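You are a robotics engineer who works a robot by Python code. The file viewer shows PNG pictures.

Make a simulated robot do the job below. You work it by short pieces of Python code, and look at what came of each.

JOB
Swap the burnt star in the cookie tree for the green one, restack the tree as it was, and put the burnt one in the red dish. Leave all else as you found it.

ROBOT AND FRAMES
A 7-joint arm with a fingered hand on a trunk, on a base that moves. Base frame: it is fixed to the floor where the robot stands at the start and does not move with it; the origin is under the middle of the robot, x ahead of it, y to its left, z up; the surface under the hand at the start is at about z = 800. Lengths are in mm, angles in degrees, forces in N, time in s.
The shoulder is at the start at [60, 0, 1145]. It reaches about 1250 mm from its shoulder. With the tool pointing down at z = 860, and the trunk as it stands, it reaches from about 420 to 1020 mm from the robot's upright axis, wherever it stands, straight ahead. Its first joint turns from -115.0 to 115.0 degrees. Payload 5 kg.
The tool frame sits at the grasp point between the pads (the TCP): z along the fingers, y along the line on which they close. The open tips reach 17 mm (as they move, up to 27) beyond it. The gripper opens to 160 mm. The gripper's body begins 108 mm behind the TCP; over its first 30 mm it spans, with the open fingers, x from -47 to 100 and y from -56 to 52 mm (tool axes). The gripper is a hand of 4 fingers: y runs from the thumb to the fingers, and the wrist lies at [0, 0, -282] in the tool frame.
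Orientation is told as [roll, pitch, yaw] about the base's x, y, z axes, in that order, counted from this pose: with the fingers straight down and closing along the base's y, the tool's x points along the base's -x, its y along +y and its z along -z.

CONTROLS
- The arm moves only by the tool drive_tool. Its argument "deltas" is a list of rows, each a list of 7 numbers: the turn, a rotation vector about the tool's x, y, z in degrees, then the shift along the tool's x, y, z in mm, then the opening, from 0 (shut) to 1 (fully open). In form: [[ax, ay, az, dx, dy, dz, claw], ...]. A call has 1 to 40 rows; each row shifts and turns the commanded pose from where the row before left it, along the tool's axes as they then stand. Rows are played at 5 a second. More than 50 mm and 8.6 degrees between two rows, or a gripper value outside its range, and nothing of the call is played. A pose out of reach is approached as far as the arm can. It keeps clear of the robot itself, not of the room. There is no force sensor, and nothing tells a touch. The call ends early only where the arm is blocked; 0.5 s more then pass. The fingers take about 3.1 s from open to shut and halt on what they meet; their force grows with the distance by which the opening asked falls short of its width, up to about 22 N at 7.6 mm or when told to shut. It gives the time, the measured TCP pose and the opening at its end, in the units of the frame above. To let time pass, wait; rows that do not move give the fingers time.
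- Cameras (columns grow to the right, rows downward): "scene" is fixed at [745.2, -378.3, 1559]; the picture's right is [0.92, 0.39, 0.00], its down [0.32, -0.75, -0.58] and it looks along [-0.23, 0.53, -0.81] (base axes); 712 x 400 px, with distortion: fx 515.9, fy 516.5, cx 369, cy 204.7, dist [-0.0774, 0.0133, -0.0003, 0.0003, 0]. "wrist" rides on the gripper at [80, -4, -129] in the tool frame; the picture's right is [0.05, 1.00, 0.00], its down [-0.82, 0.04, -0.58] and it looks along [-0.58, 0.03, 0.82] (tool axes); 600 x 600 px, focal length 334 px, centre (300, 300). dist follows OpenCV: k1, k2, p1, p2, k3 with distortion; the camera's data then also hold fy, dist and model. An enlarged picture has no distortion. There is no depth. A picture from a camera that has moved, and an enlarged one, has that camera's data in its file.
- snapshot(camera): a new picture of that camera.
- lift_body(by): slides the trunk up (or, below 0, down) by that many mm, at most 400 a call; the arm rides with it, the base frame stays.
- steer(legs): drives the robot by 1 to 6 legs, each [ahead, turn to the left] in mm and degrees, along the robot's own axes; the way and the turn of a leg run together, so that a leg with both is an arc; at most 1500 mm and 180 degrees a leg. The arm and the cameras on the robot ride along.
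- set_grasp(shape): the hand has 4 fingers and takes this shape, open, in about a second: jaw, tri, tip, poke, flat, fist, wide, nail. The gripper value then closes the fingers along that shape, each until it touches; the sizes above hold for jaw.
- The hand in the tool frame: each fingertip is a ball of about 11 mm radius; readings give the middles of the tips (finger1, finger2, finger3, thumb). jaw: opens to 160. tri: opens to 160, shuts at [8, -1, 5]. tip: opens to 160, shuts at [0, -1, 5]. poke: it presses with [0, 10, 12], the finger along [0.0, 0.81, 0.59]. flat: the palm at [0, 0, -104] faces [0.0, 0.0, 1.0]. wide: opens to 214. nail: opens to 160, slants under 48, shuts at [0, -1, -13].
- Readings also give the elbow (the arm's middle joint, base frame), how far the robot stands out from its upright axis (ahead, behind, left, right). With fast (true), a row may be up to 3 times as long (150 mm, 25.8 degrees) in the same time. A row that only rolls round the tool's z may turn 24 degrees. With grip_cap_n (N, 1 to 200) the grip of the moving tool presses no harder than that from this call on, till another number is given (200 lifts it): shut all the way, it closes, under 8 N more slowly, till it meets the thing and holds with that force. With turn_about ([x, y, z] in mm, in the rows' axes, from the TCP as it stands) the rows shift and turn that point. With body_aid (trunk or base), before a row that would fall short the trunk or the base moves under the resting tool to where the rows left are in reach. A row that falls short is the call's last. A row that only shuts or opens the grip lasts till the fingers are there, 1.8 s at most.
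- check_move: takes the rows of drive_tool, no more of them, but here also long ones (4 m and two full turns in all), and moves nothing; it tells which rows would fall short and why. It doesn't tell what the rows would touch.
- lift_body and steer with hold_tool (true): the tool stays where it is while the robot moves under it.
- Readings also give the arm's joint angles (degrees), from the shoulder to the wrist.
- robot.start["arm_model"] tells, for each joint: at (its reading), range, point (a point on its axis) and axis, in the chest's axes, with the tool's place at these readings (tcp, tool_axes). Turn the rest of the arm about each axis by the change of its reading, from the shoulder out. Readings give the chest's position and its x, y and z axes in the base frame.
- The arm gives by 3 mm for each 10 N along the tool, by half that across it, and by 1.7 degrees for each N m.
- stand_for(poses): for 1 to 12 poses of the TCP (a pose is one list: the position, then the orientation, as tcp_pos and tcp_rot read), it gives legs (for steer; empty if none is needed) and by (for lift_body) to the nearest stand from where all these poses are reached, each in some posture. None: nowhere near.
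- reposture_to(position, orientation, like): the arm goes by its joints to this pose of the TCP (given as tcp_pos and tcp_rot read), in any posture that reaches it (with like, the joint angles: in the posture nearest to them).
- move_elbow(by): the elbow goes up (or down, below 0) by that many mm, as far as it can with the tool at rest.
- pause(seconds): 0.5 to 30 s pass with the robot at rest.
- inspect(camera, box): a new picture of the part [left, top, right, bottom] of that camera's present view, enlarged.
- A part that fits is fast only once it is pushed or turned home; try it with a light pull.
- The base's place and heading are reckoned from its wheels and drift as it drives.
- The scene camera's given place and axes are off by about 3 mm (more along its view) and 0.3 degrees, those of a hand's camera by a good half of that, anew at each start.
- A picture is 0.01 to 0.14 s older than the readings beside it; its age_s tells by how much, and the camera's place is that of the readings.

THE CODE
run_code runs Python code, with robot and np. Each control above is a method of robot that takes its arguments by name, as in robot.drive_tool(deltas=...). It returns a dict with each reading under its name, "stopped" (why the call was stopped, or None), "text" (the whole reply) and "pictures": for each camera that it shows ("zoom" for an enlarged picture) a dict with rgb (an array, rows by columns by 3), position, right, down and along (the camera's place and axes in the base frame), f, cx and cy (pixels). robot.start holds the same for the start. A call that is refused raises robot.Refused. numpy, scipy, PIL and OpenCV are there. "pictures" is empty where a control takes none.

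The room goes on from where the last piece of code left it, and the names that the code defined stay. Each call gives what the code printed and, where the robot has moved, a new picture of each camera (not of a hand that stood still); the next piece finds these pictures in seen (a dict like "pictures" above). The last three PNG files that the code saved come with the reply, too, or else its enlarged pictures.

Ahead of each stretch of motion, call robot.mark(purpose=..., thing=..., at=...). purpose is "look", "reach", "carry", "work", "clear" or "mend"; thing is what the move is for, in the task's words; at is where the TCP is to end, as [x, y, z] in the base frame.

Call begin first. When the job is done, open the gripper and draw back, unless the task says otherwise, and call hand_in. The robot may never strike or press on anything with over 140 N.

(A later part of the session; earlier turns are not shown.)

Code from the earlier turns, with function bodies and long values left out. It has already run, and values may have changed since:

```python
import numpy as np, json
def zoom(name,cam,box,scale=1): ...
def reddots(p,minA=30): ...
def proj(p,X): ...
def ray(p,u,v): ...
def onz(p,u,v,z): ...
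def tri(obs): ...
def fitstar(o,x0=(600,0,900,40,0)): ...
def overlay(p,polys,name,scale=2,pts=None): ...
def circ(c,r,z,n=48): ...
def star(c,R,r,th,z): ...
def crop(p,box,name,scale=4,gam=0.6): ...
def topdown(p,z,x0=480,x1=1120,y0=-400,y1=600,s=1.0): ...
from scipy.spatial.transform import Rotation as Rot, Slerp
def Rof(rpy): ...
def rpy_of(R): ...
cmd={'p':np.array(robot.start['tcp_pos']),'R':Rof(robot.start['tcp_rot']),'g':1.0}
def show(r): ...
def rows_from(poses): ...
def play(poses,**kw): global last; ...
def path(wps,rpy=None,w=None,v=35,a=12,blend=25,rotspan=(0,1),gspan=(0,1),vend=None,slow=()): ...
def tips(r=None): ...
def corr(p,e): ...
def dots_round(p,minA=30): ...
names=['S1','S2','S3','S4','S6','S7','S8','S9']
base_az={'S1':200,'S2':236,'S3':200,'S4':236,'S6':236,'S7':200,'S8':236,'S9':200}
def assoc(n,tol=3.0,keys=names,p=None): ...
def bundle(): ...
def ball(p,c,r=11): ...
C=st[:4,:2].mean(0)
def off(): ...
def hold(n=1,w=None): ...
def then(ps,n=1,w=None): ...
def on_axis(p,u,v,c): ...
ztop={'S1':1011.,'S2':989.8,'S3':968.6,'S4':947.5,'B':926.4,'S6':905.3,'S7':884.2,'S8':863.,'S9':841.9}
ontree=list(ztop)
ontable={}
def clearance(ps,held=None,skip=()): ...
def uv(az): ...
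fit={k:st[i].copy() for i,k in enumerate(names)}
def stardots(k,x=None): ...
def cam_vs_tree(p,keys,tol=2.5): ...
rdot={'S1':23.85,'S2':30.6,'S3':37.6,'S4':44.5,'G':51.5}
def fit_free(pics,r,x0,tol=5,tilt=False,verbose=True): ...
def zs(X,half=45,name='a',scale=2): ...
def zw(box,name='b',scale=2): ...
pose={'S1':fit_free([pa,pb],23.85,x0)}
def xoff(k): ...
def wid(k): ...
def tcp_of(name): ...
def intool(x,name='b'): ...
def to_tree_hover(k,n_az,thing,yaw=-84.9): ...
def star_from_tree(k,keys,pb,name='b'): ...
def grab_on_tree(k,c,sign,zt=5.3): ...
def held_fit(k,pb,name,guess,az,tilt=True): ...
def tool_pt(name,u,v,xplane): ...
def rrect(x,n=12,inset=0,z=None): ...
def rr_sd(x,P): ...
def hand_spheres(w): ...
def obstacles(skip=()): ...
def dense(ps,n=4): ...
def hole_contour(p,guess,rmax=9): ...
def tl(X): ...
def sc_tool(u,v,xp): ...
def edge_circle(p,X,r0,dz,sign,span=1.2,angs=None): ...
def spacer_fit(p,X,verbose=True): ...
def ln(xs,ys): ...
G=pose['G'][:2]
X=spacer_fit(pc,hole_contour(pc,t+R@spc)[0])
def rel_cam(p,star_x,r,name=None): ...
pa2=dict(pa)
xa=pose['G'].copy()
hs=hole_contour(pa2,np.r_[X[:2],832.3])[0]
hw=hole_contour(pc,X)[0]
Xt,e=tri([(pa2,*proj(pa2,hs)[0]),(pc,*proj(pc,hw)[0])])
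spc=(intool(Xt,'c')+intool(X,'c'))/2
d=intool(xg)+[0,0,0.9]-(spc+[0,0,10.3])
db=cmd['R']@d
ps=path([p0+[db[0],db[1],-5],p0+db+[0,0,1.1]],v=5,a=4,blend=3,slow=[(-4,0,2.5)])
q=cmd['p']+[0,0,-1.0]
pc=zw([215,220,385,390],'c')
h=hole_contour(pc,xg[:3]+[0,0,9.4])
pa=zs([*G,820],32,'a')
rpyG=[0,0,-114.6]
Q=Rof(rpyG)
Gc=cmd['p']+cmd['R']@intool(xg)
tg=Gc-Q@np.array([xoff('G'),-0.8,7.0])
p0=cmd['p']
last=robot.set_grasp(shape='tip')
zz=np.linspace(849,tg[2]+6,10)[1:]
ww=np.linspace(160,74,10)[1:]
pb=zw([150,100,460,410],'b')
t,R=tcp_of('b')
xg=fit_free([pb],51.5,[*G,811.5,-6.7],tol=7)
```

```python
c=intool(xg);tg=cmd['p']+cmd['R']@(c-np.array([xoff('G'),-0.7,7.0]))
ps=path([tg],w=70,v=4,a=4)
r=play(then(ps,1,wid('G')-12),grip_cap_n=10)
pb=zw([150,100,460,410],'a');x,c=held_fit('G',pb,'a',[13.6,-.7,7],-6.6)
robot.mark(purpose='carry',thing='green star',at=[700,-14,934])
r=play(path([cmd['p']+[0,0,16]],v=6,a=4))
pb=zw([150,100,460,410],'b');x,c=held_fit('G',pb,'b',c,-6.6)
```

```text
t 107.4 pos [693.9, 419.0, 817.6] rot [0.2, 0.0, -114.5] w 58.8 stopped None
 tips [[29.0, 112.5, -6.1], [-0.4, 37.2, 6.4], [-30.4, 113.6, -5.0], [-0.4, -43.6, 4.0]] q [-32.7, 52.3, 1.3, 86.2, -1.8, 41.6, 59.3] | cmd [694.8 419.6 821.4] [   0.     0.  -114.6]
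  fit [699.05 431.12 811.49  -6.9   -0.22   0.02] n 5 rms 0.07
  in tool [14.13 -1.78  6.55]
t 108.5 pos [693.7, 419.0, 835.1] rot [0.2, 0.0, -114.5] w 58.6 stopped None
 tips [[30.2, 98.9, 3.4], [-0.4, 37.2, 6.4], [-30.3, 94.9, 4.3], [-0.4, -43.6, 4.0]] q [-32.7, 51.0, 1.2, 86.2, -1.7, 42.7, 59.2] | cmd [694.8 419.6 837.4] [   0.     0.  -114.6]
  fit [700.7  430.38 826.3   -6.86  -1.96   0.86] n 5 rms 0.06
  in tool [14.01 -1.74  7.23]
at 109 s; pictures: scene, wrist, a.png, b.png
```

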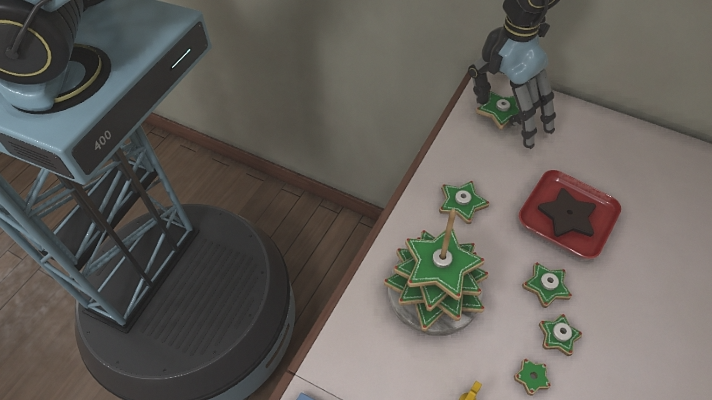

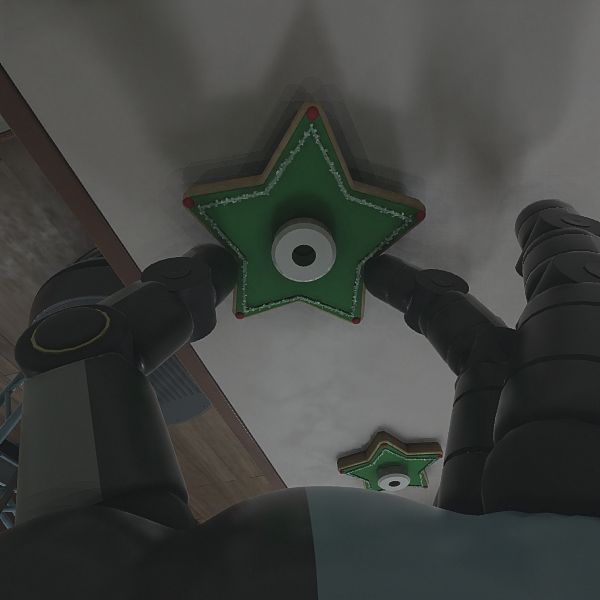

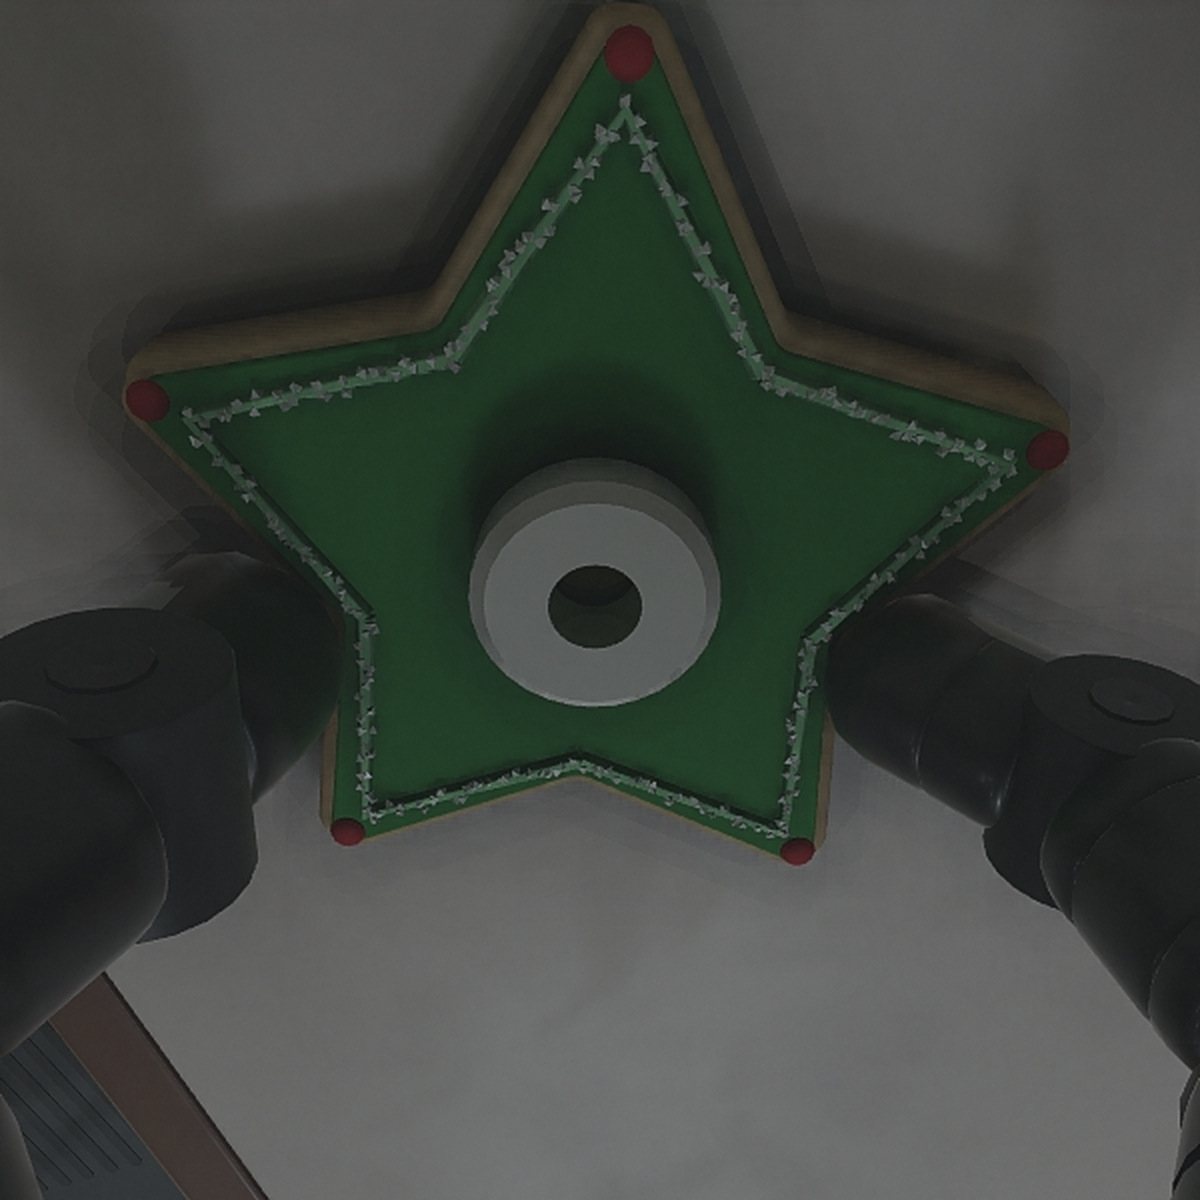

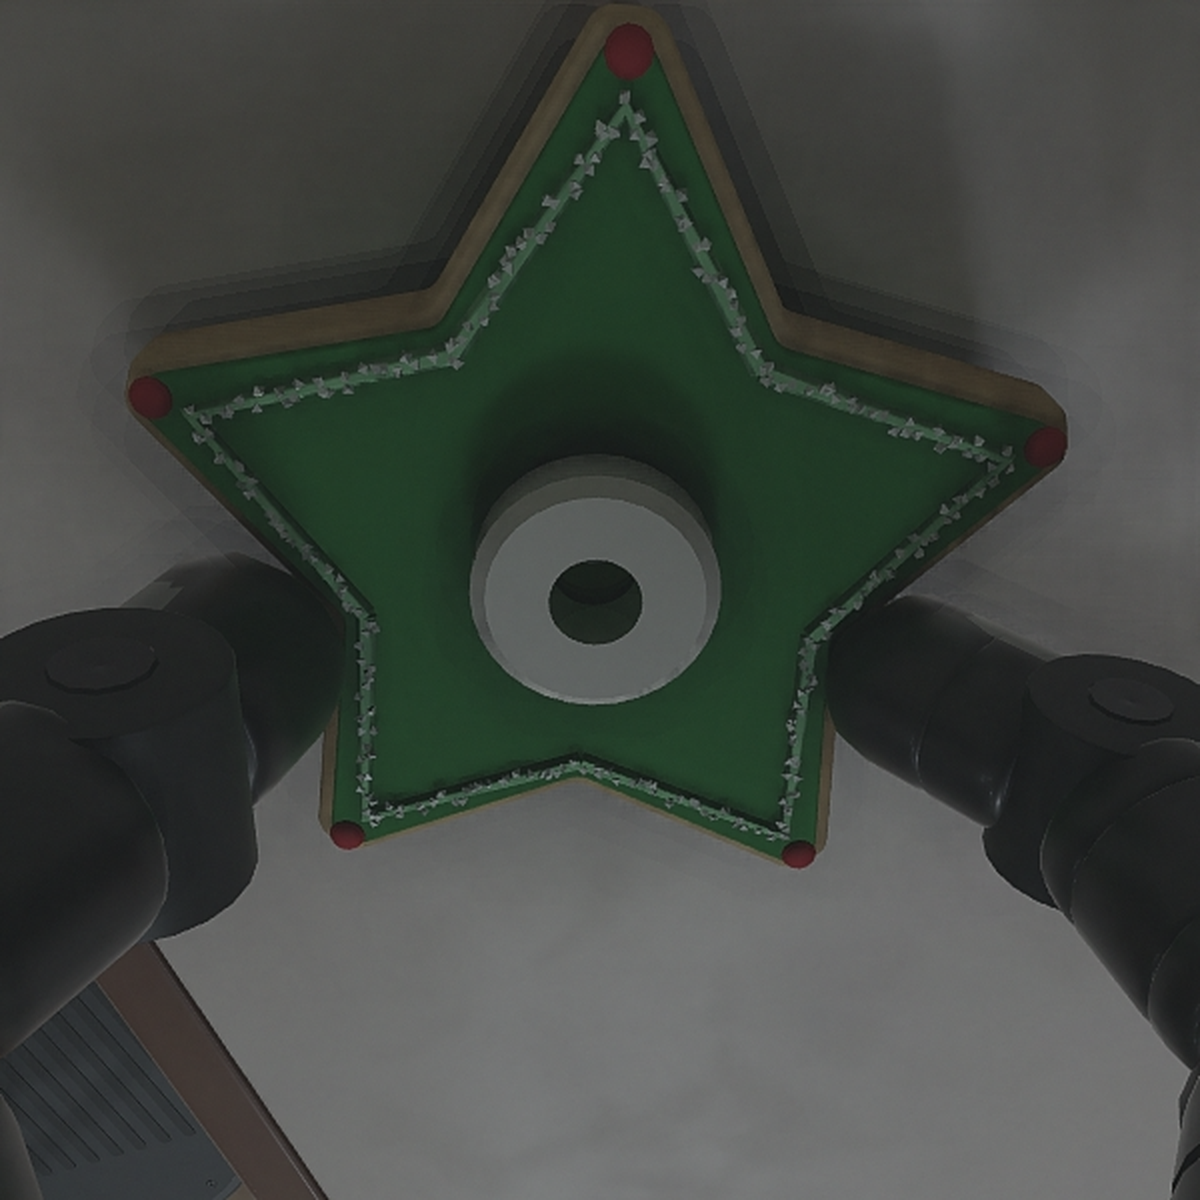

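```python
pa=zs([700,0,900],55,'a');print('tree in scene',cam_vs_tree(pa,names[4:]))
def inhand(x,name):
    """star frame in the tool frame: position and rotation"""
    t,R=tcp_of(name);Rs=Rot.from_rotvec([x[4],x[5],0],degrees=True).as_matrix()@Rot.from_euler('z',x[3],degrees=True).as_matrix()
    return R.T@(x[:3]-t),R.T@Rs
def hand_for(ih,centre,az):
    Q=Rot.from_euler('z',az,degrees=True).as_matrix()@ih[1].T
    return np.array(centre)-Q@ih[0],Q
ih=inhand(x,'b');azT=59.1-72
tg,Q=hand_for(ih,[*C,1050],azT);print(tg.round(1),rpy_of(Q).round(2))
del ontable['G']
p0=cmd['p']
ps=path([[p0[0],p0[1]-40,1075],[tg[0],tg[1],1075],tg],rpy=rpy_of(Q),v=42,a=10,blend=[170,22],rotspan=(0.1,0.8))
print(len(ps),clearance(dense(ps),held=([14,-1.7,19],56,59)))
robot.mark(purpose='carry',thing='green star',at=[tg[0],tg[1],934])
r=play(ps)
def over_rod(k,c,az,keys,box=[130,20,490,380]):
    pb=zw(box,'b');x,c=held_fit(k,pb,'b',c,az)
    d,n,e=cam_vs_tree(pb,keys,3.5);Rs=Rot.from_rotvec([x[4],x[5],0],degrees=True).as_matrix()
    bot=x[:3]+Rs@[0,0,-11.5];err=np.r_[C,1031.5]+d-bot
    print('  tree shift',d,n,e,'| rod top minus hole bottom',err.round(2))
    pa=zs([700,0,1010],48,'a');ds,n2,e2=cam_vs_tree(pa,keys,3.5)
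    xs=fit_free([pa],rdot[k],x[:4]-np.r_[d,0],tol=5);xs2=onz(pa,*proj(pa,xs[:3])[0],x[2]-d[2])
    print('  scene: tree',ds,n2,'star centre off the rod',(C+ds[:2]-xs2[:2]).round(2))
    return x,c,err,d
x,c,err,d=over_rod('G',c,azT,names[4:])
```

```text
tree in scene (array([ 0.02, -0.39,  0.58]), 12, 0.05)
[ 694.8  -14.  1056.8] [   0.31    1.87 -120.51]
19 {'rod': (7, 75), 'wall': (30, 0)}
t 112.8 pos [695.0, -15.8, 1054.4] rot [0.3, 1.7, -120.4] w 58.4 stopped None
 tips [[30.2, 98.9, 3.4], [-0.4, 37.2, 6.4], [-30.3, 94.9, 4.3], [-0.4, -43.6, 4.0]] q [-1.8, 23.6, -4.7, 104.4, 4.1, 51.1, 25.4] | cmd [ 694.8  -14.  1056.8] [   0.3    1.9 -120.5]
  fit [ 701.59   -2.82 1047.14  -12.81   -0.75    0.17] n 5 rms 0.04
  in tool [14.08 -1.69  7.61]
  tree shift [-0.27 -0.55 -0.22] 7 0.1 | rod top minus hole bottom [-1.25  1.61 -4.36]
  fit [ 701.24   -1.35 1046.22  -12.58] n 3 rms 0.06
  scene: tree [ 0.07 -0.08  0.12] 3 star centre off the rod [-0.7   1.29]
at 113 s; pictures: scene, wrist, b.png, a.png
```

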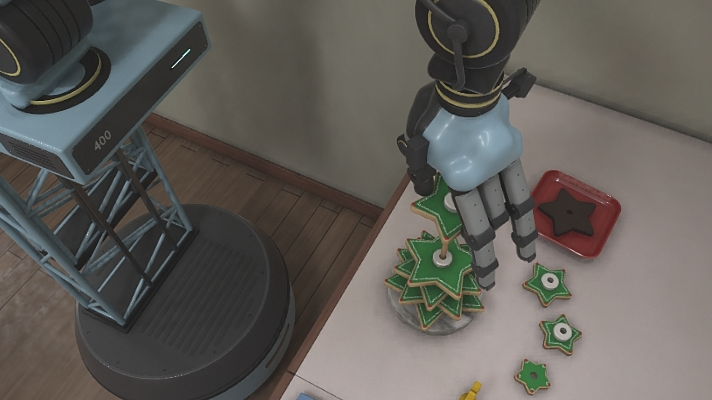

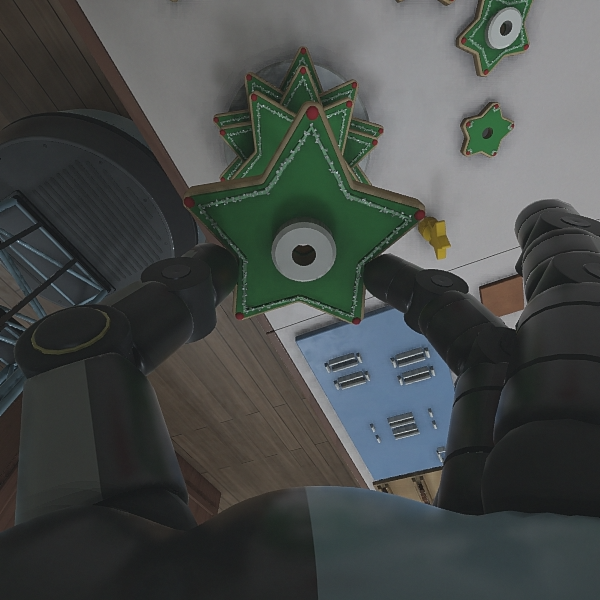

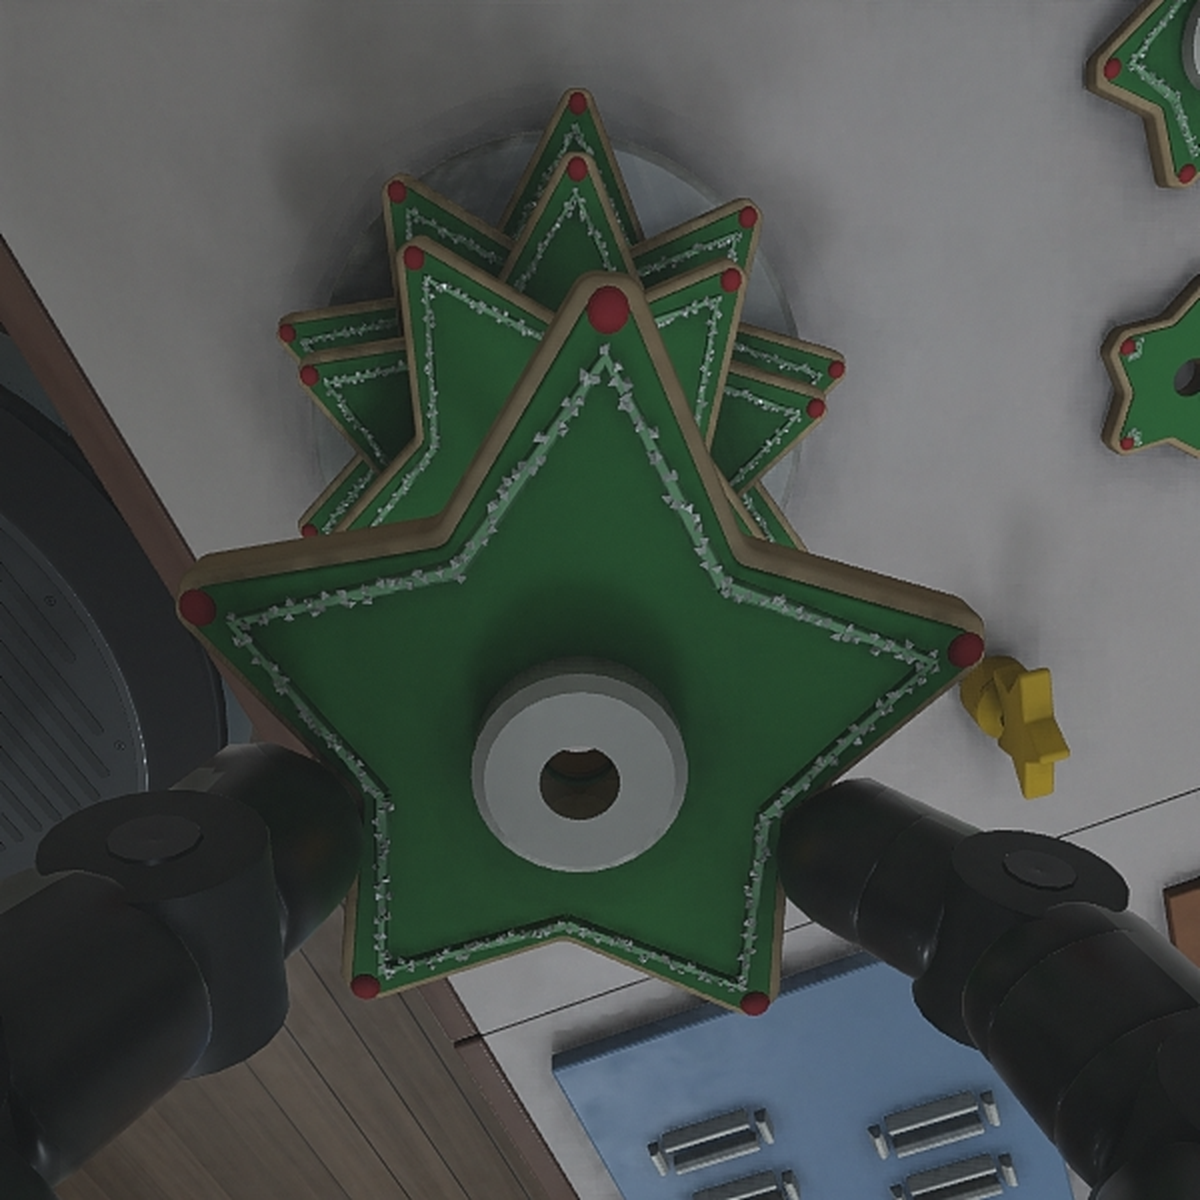

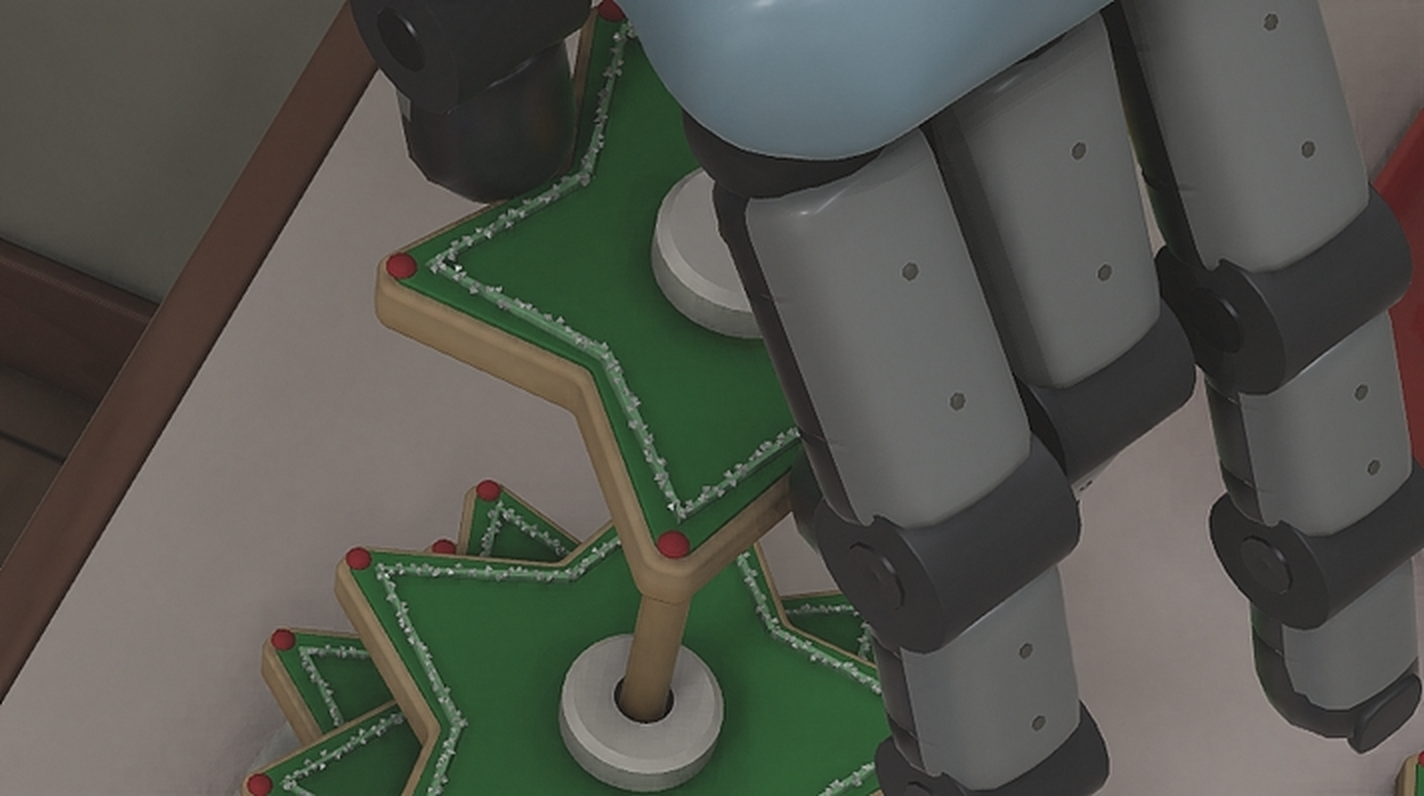

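```python
def thread_start(x,name,err_xy,az,depth,v=5):
    """level and centre the held star, then lower it by depth"""
    ih=inhand(x,name);t,R=tcp_of(name)
    _,Q=hand_for(ih,[0,0,0],az);dR=Q@R.T                     # turn wanted, in base axes
    Qc=dR@cmd['R'];centre=cmd['p']+cmd['R']@ih[0]+np.r_[err_xy,0]
    p1=centre-Qc@ih[0];print('  shift',(p1-cmd['p']).round(2),'turn',Rot.from_matrix(dR).as_rotvec(degrees=True).round(2))
    ps=[(p1-[0,0,1],Qc,cmd['g'])];n=int(np.ceil((depth-1)/v))
    ps+=[(p1-[0,0,1+(depth-1)*(i+1)/n],Qc,cmd['g']) for i in range(n)]
    return ps
r=play(thread_start(x,'b',np.array([-1.0,1.4]),azT,36,v=4.5))
x,c,err,d=over_rod('G',c,azT,names[4:])
pc=zw([255,200,355,300],'c')
```

```text
shift [-1.04  1.32 -0.19] turn [ 0.75 -0.17 -0.09]
t 115.0 pos [695.2, -14.7, 1018.6] rot [0.3, 2.4, -120.4] w 58.4 stopped None
 tips [[30.2, 98.9, 3.4], [-0.4, 37.2, 6.4], [-30.3, 94.9, 4.3], [-0.4, -43.6, 4.0]] q [-1.2, 25.9, -4.2, 106.1, 5.2, 46.8, 24.3] | cmd [ 693.8  -12.6 1020.6] [   0.1    2.6 -120.6]
  fit [ 700.87   -1.37 1010.79  -12.63   -0.14   -0.09] n 5 rms 0.03
  in tool [14.05 -1.77  7.72]
  tree shift [-0.89  0.11  0.09] 6 0.13 | rod top minus hole bottom [-1.21  0.69 32.3 ]
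  fit [ 701.74   -1.16 1010.89  -12.68] n 2 rms 0.0
  scene: tree [ 0.04 -0.03  0.06] 2 star centre off the rod [-1.12  0.17]
at 115 s; pictures: scene, wrist, b.png, a.png, c.png
```

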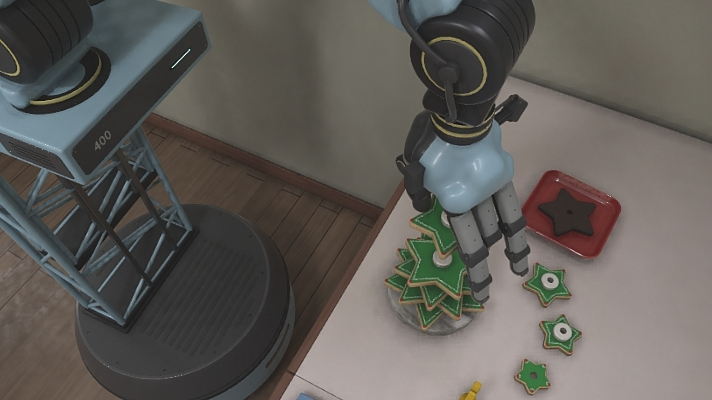

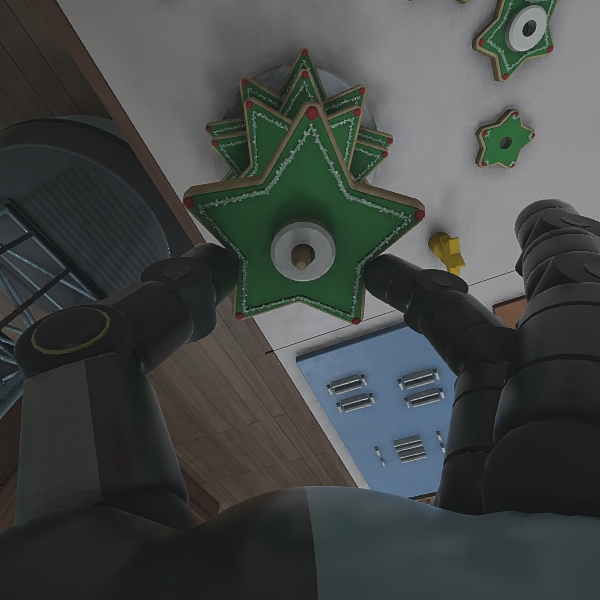

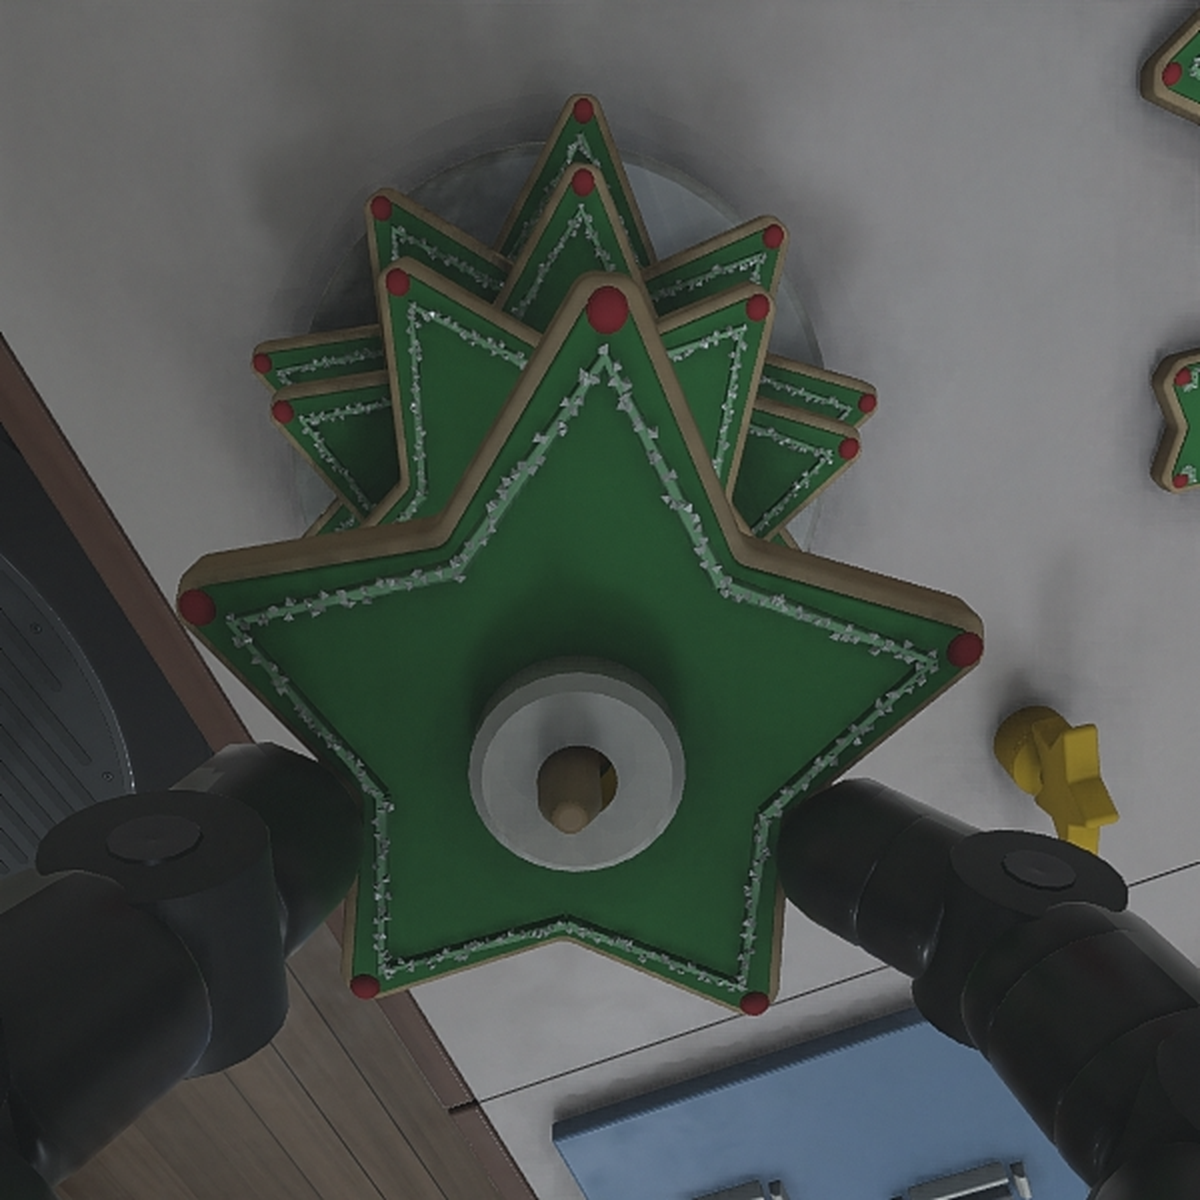

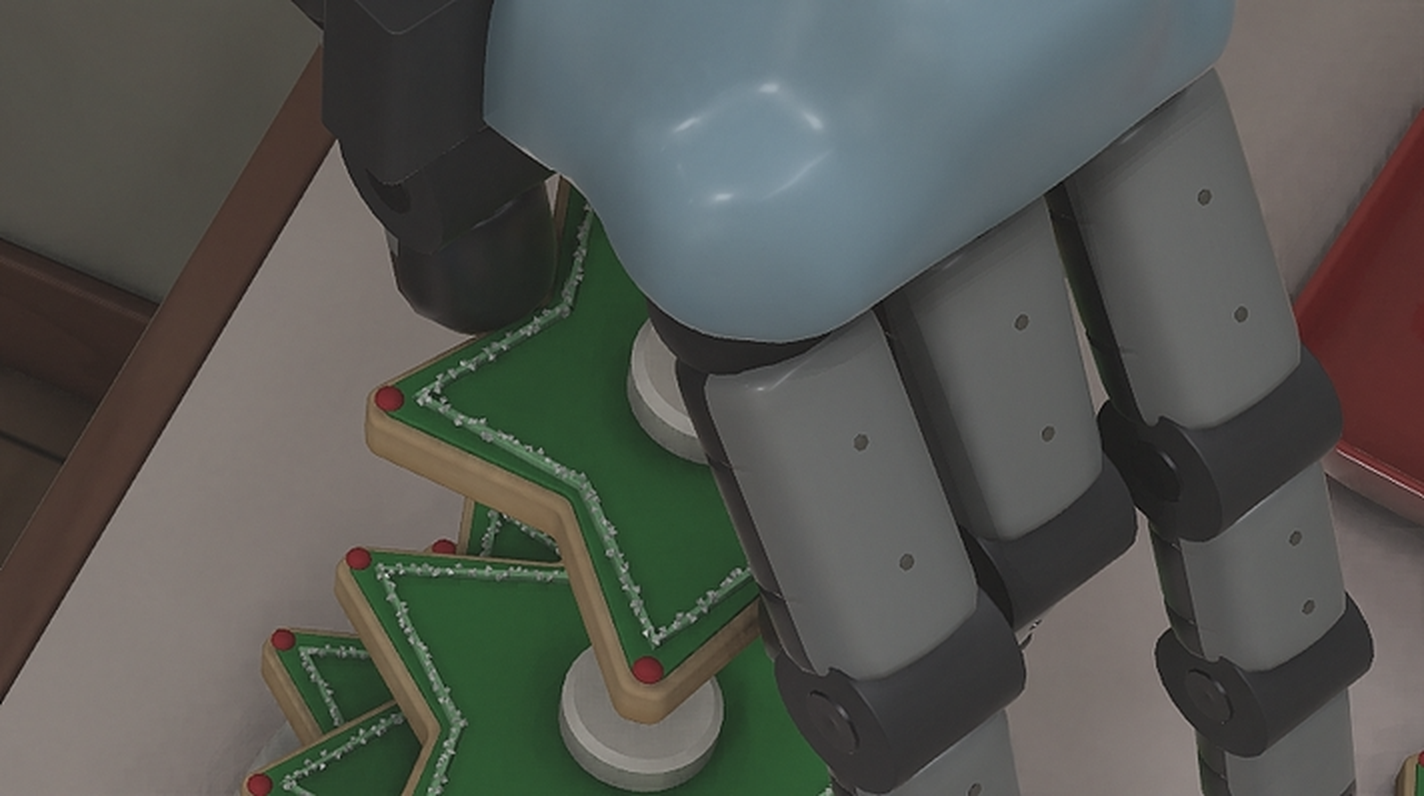

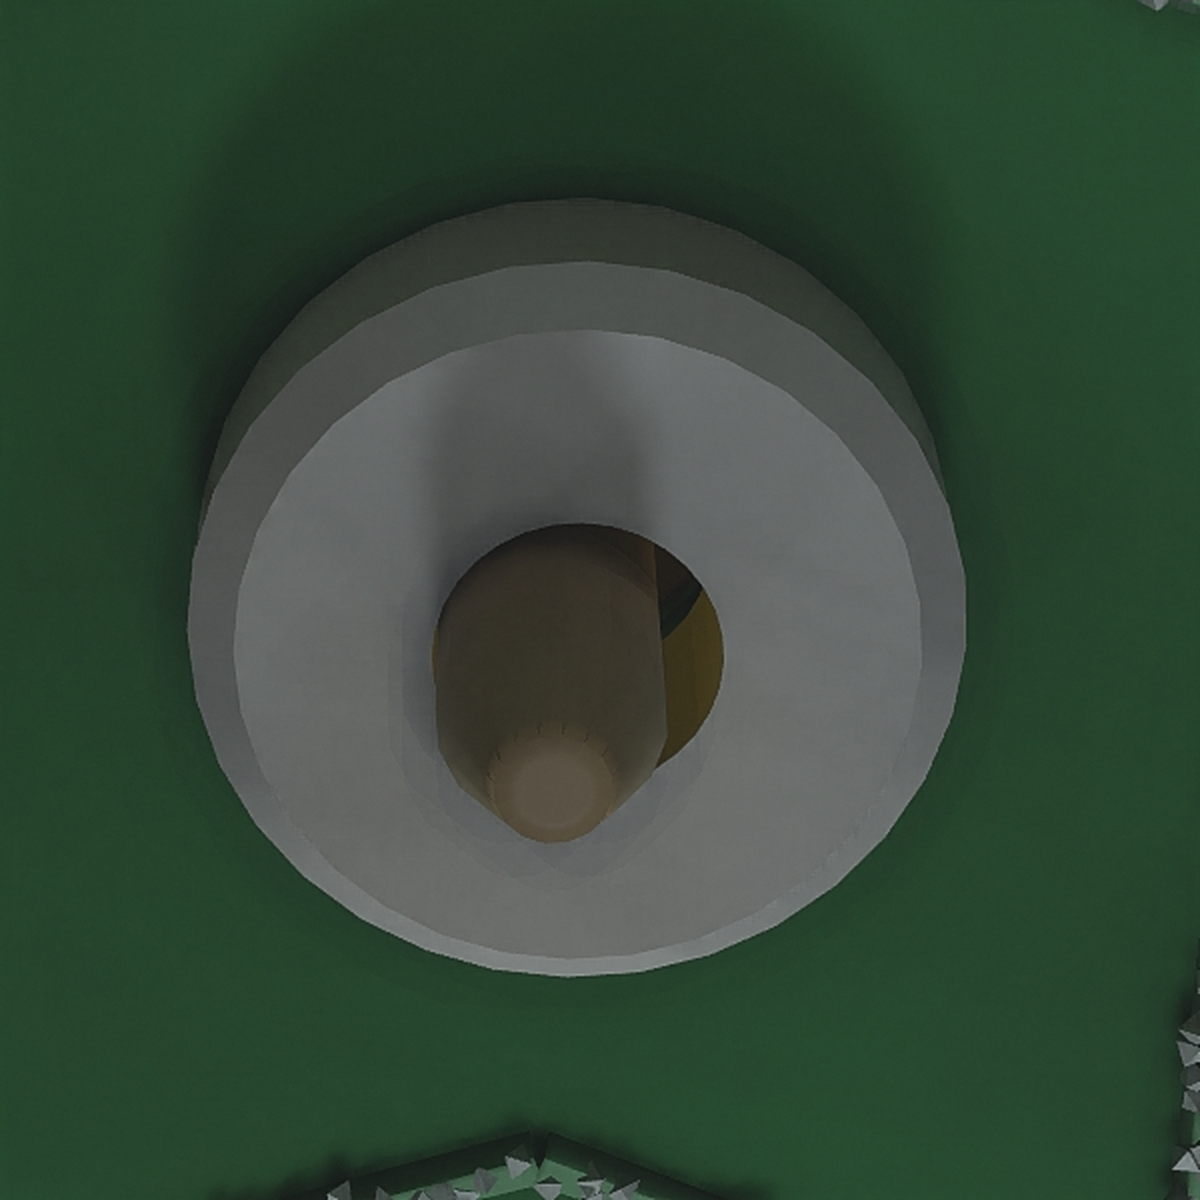

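```python
seat={'G':927.4,'S4':fit['S4'][2],'S3':fit['S3'][2],'S2':fit['S2'][2],'S1':fit['S1'][2]}
def slide_down(k,x,d,err_xy,extra=0.2,v=12):
    drop=x[2]-d[2]-seat[k]+extra;p0=cmd['p'];print('  drop',round(drop,1))
    a=p0+np.r_[err_xy,-min(5,drop/2)]
    return path([a,p0+np.r_[err_xy,-drop]],v=v,a=5,blend=2,slow=[(-7,0,3.5)])
r=play(slide_down('G',x,d,np.array([-1.1,0.5])))
pb=zw([130,20,490,380],'b');x,c=held_fit('G',pb,'b',c,azT);d,n,e=cam_vs_tree(pb,names[4:],3.5);print(d,n,e,'star in tree frame',(x[:3]-d).round(2))
```

```text
drop 83.5
t 117.8 pos [693.8, -13.5, 935.8] rot [0.3, 2.3, -120.5] w 58.4 stopped None
 tips [[30.2, 98.9, 3.4], [-0.4, 37.2, 6.4], [-30.3, 94.9, 4.3], [-0.4, -43.6, 4.0]] q [-0.8, 31.9, -3.6, 108.7, 6.2, 38.2, 23.3] | cmd [692.7 -12.1 937.1] [   0.1    2.6 -120.6]
  fit [700.25   0.39 927.18 -12.8   -0.66   0.19] n 5 rms 0.04
  in tool [14.05 -1.76  7.92]
[ 0.07  0.78 -0.98] 10 0.07 star in tree frame [700.18  -0.39 928.16]
at 118 s; pictures: scene, wrist, b.png
```

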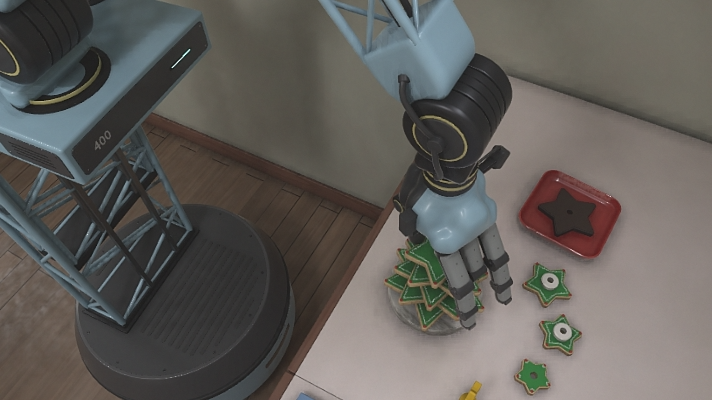

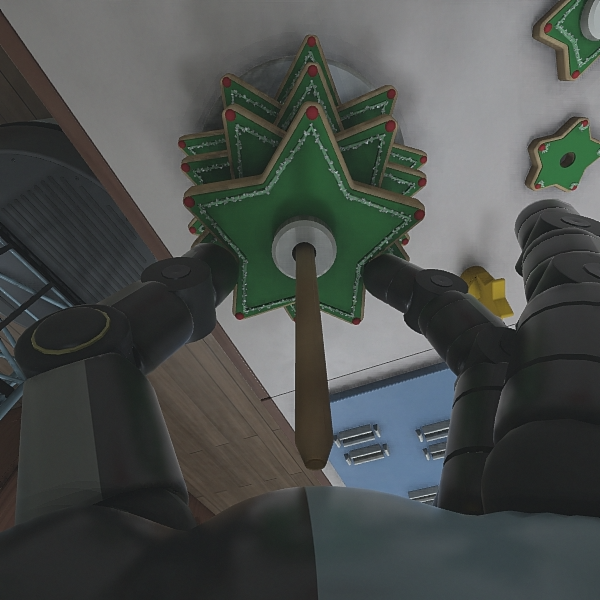

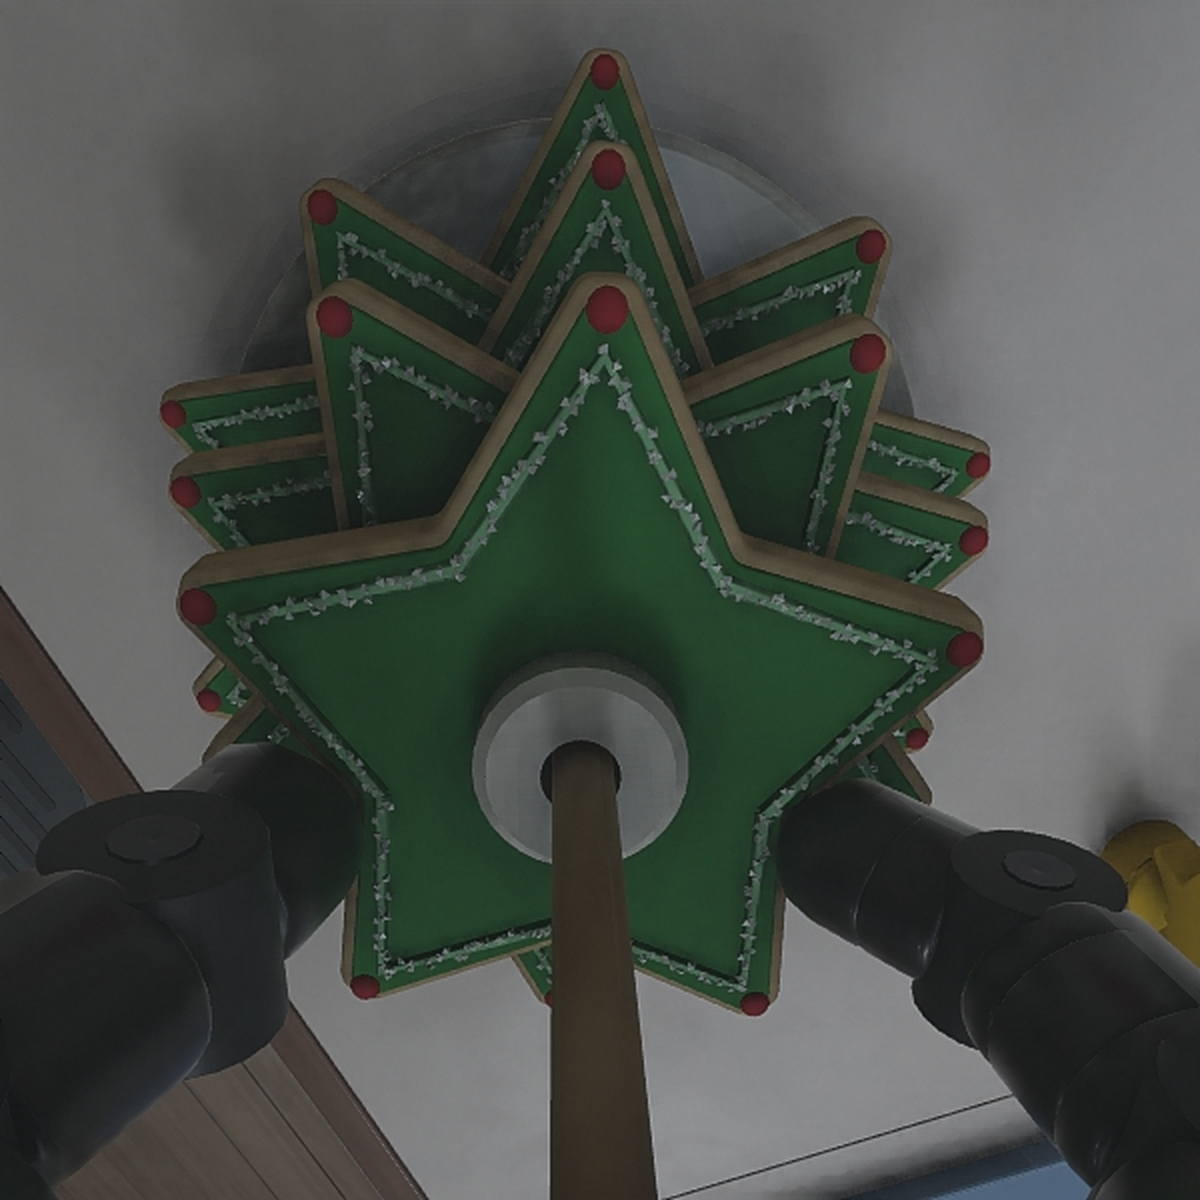

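```python
def release_on_tree(k,thing,dz,w):
    q=cmd['p']+[0,0,-dz]
    robot.mark(purpose='clear',thing=thing,at=[q[0],q[1],q[2]+30])
    play(([(q,cmd['R'],cmd['g'])] if dz>0.3 else [])+[(q,cmd['R'],w/160)])
release_on_tree('G','green star',0.7,78)
pb=zw([130,20,490,380],'b');x,c=held_fit('G',pb,'b',c,azT);d,n,e=cam_vs_tree(pb,names[4:],3.5);print(d,n,e,'star in tree frame',(x[:3]-d).round(2))
ztop['G']=926.5;ontree.append('G');ztop['sp']=ztop['G']+7.6
names.append('G');base_az['G']=200;fit['G']=np.r_[x[:3]-d,51.5,(x[3]-200+36)%72-36];print(fit['G'])
# pick-up pose for the fourth star
def pick_pose(k,sign,az0,h):
    yaw=-84.9+(pose[k][3]-az0);Q=Rof([0,0,yaw])
    return np.r_[pose[k][:2]-(Q@np.array([sign*xoff(k),-0.8,0]))[:2],h],[0,0,yaw]
tg,rpy=pick_pose('S4',+1,23.1,833);print(tg.round(1),rpy)
p0=cmd['p']
ps=path([[p0[0],p0[1],975],[p0[0]+14,p0[1]+60,975],[tg[0],tg[1],975],tg],rpy=rpy,w=wid('S4')+17,v=40,blend=[20,30,90],slow=[(0,8,6)],rotspan=(0.14,0.85),gspan=(0.5,0.9))
print(len(ps),clearance(dense(ps)[12:]));print([(q.round(0).tolist(),round(rpy_of(Q)[2])) for q,Q,_ in ps])
```

```text
t 119.4 pos [693.8, -11.5, 934.8] rot [0.3, 2.4, -120.5] w 77.8 stopped None
 tips [[30.2, 123.4, -14.5], [-0.3, 49.2, 5.7], [-29.5, 124.8, -13.8], [0.3, -51.8, 4.7]] q [-0.8, 32.1, -3.5, 108.7, 6.2, 38.1, 23.3] | cmd [692.7 -12.1 936.4] [   0.1    2.6 -120.6]
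  fit [700.28   0.43 927.97 -12.78  -0.14   0.16] n 5 rms 0.03
  in tool [14.   -1.64  7.29]
[-0.2   0.83  0.45] 10 0.1 star in tree frame [700.48  -0.4  927.52]
[700.48151936  -0.40340928 927.52437224  51.5          3.21627647]
[703.  183.9 833. ] [0, 0, np.float64(-22.62197580636981)]
19 {'rod': (27, 2), 'dish': (26, 63), 'S7': (37, 62), 'S8': (36, 63), 'S9': (38, 63), 'sp': (29, 1), 'G': (22, 0), 'S4': (-5, 63)}
[([693.0, -12.0, 941.0], -121), ([693.0, -12.0, 949.0], -121), ([693.0, -10.0, 966.0], -121), ([699.0, 15.0, 975.0], -118), ([704.0, 40.0, 975.0], -110), ([706.0, 60.0, 975.0], -102), ([706.0, 78.0, 975.0], -94), ([705.0, 95.0, 975.0], -86), ([705.0, 110.0, 975.0], -79), ([705.0, 126.0, 974.0], -71), ([704.0, 141.0, 971.0], -63), ([704.0, 155.0, 964.0], -55), ([703.0, 167.0, 952.0], -47), ([703.0, 176.0, 936.0], -39), ([703.0, 181.0, 916.0], -31), ([703.0, 184.0, 888.0], -23), ([703.0, 184.0, 858.0], -23), ([703.0, 184.0, 840.0], -23), ([703.0, 184.0, 833.0], -23)]
at 119 s; pictures: scene, wrist, b.png
```

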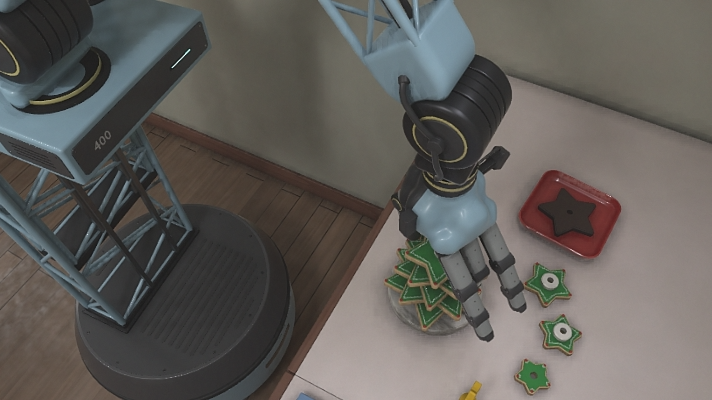

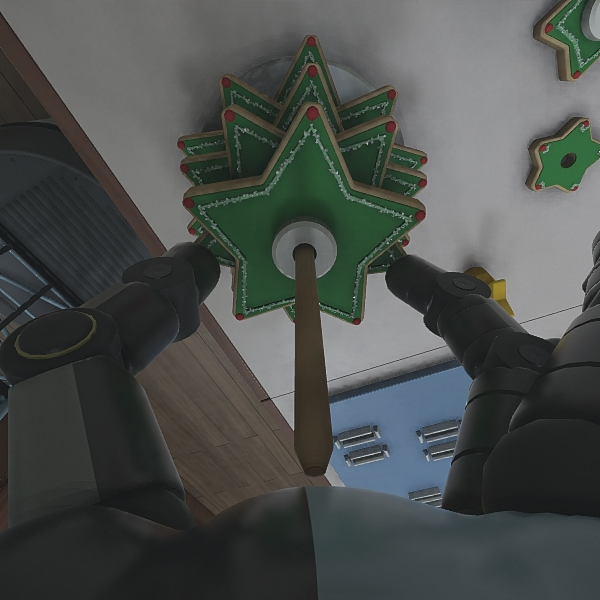

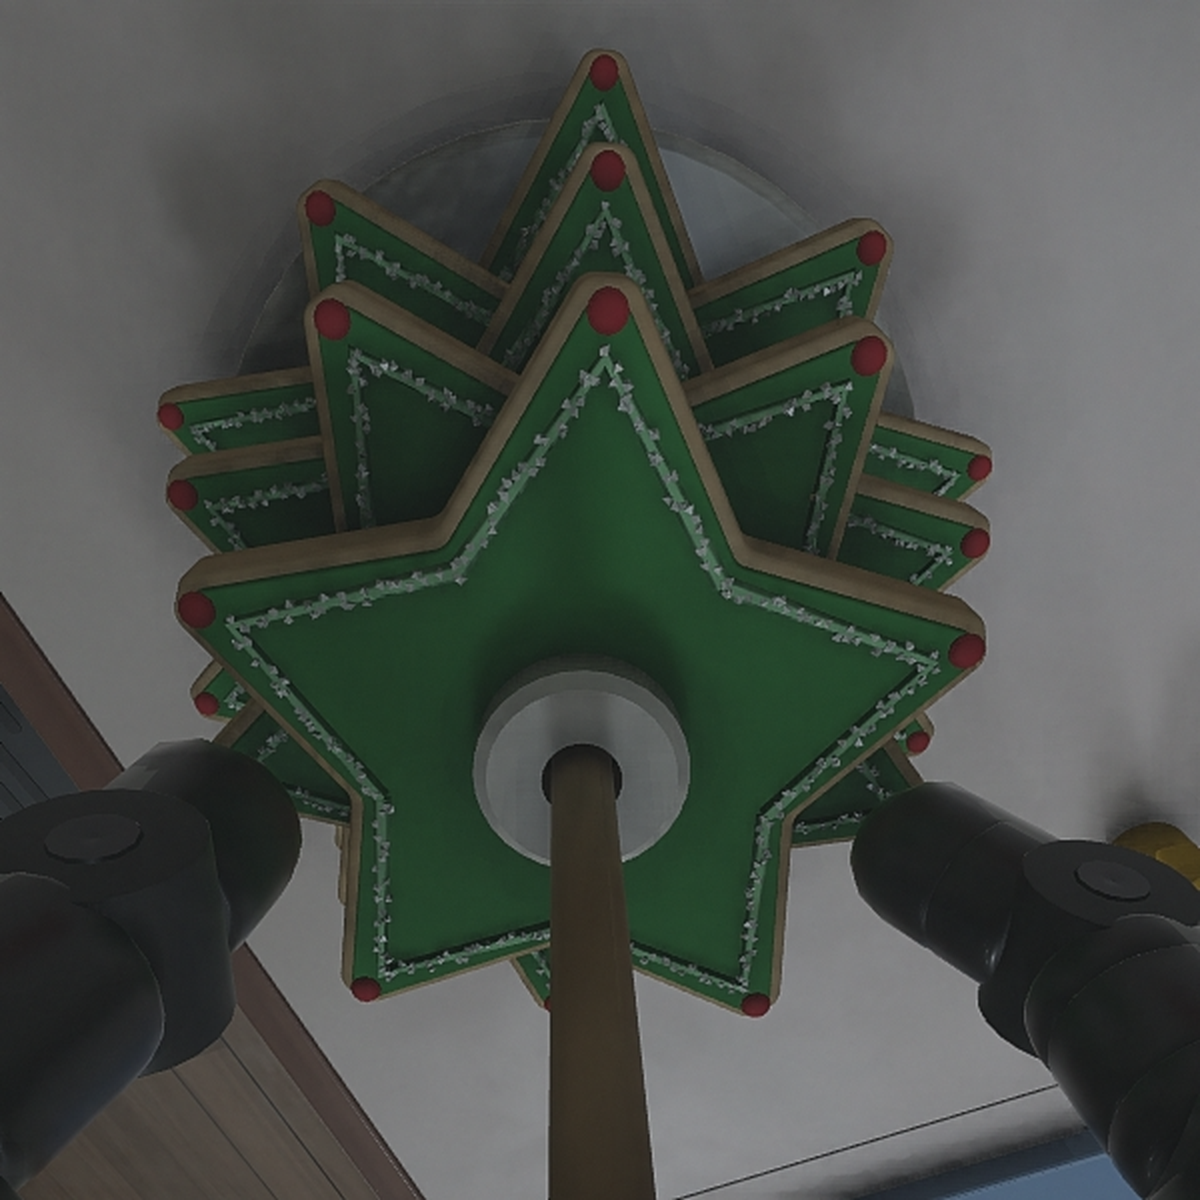

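```python
robot.mark(purpose='reach',thing='fourth star with its spacer',at=[tg[0],tg[1],818])
r=play(ps)
def look_table(k,box=[150,90,460,400],name='b'):
    pb=zw(box,name);x=fit_free([pb],rdot[k],pose[k][:4],tol=7);c=intool(x,name);t,R=tcp_of(name)
    print('  in tool',c,'turn off',round((x[3]-pose[k][3]),2));return x,c
x,c=look_table('S4')
```

```text
t 123.7 pos [704.3, 183.7, 829.0] rot [-0.1, -0.1, -22.6] w 70.6 stopped None
 tips [[29.6, 121.9, -11.7], [0.2, 45.8, 5.7], [-29.5, 124.8, -13.8], [0.2, -47.5, 4.2]] q [-3.7, 45.5, 16.4, 102.3, -20.7, 35.2, -34.9] | cmd [703.  183.9 833. ] [ -0.    0.  -22.6]
  fit [689.39 186.34 810.86  85.49] n 5 rms 0.03
  in tool [15.29 -0.83 18.34] turn off 0.11
at 124 s; pictures: scene, wrist, b.png
```

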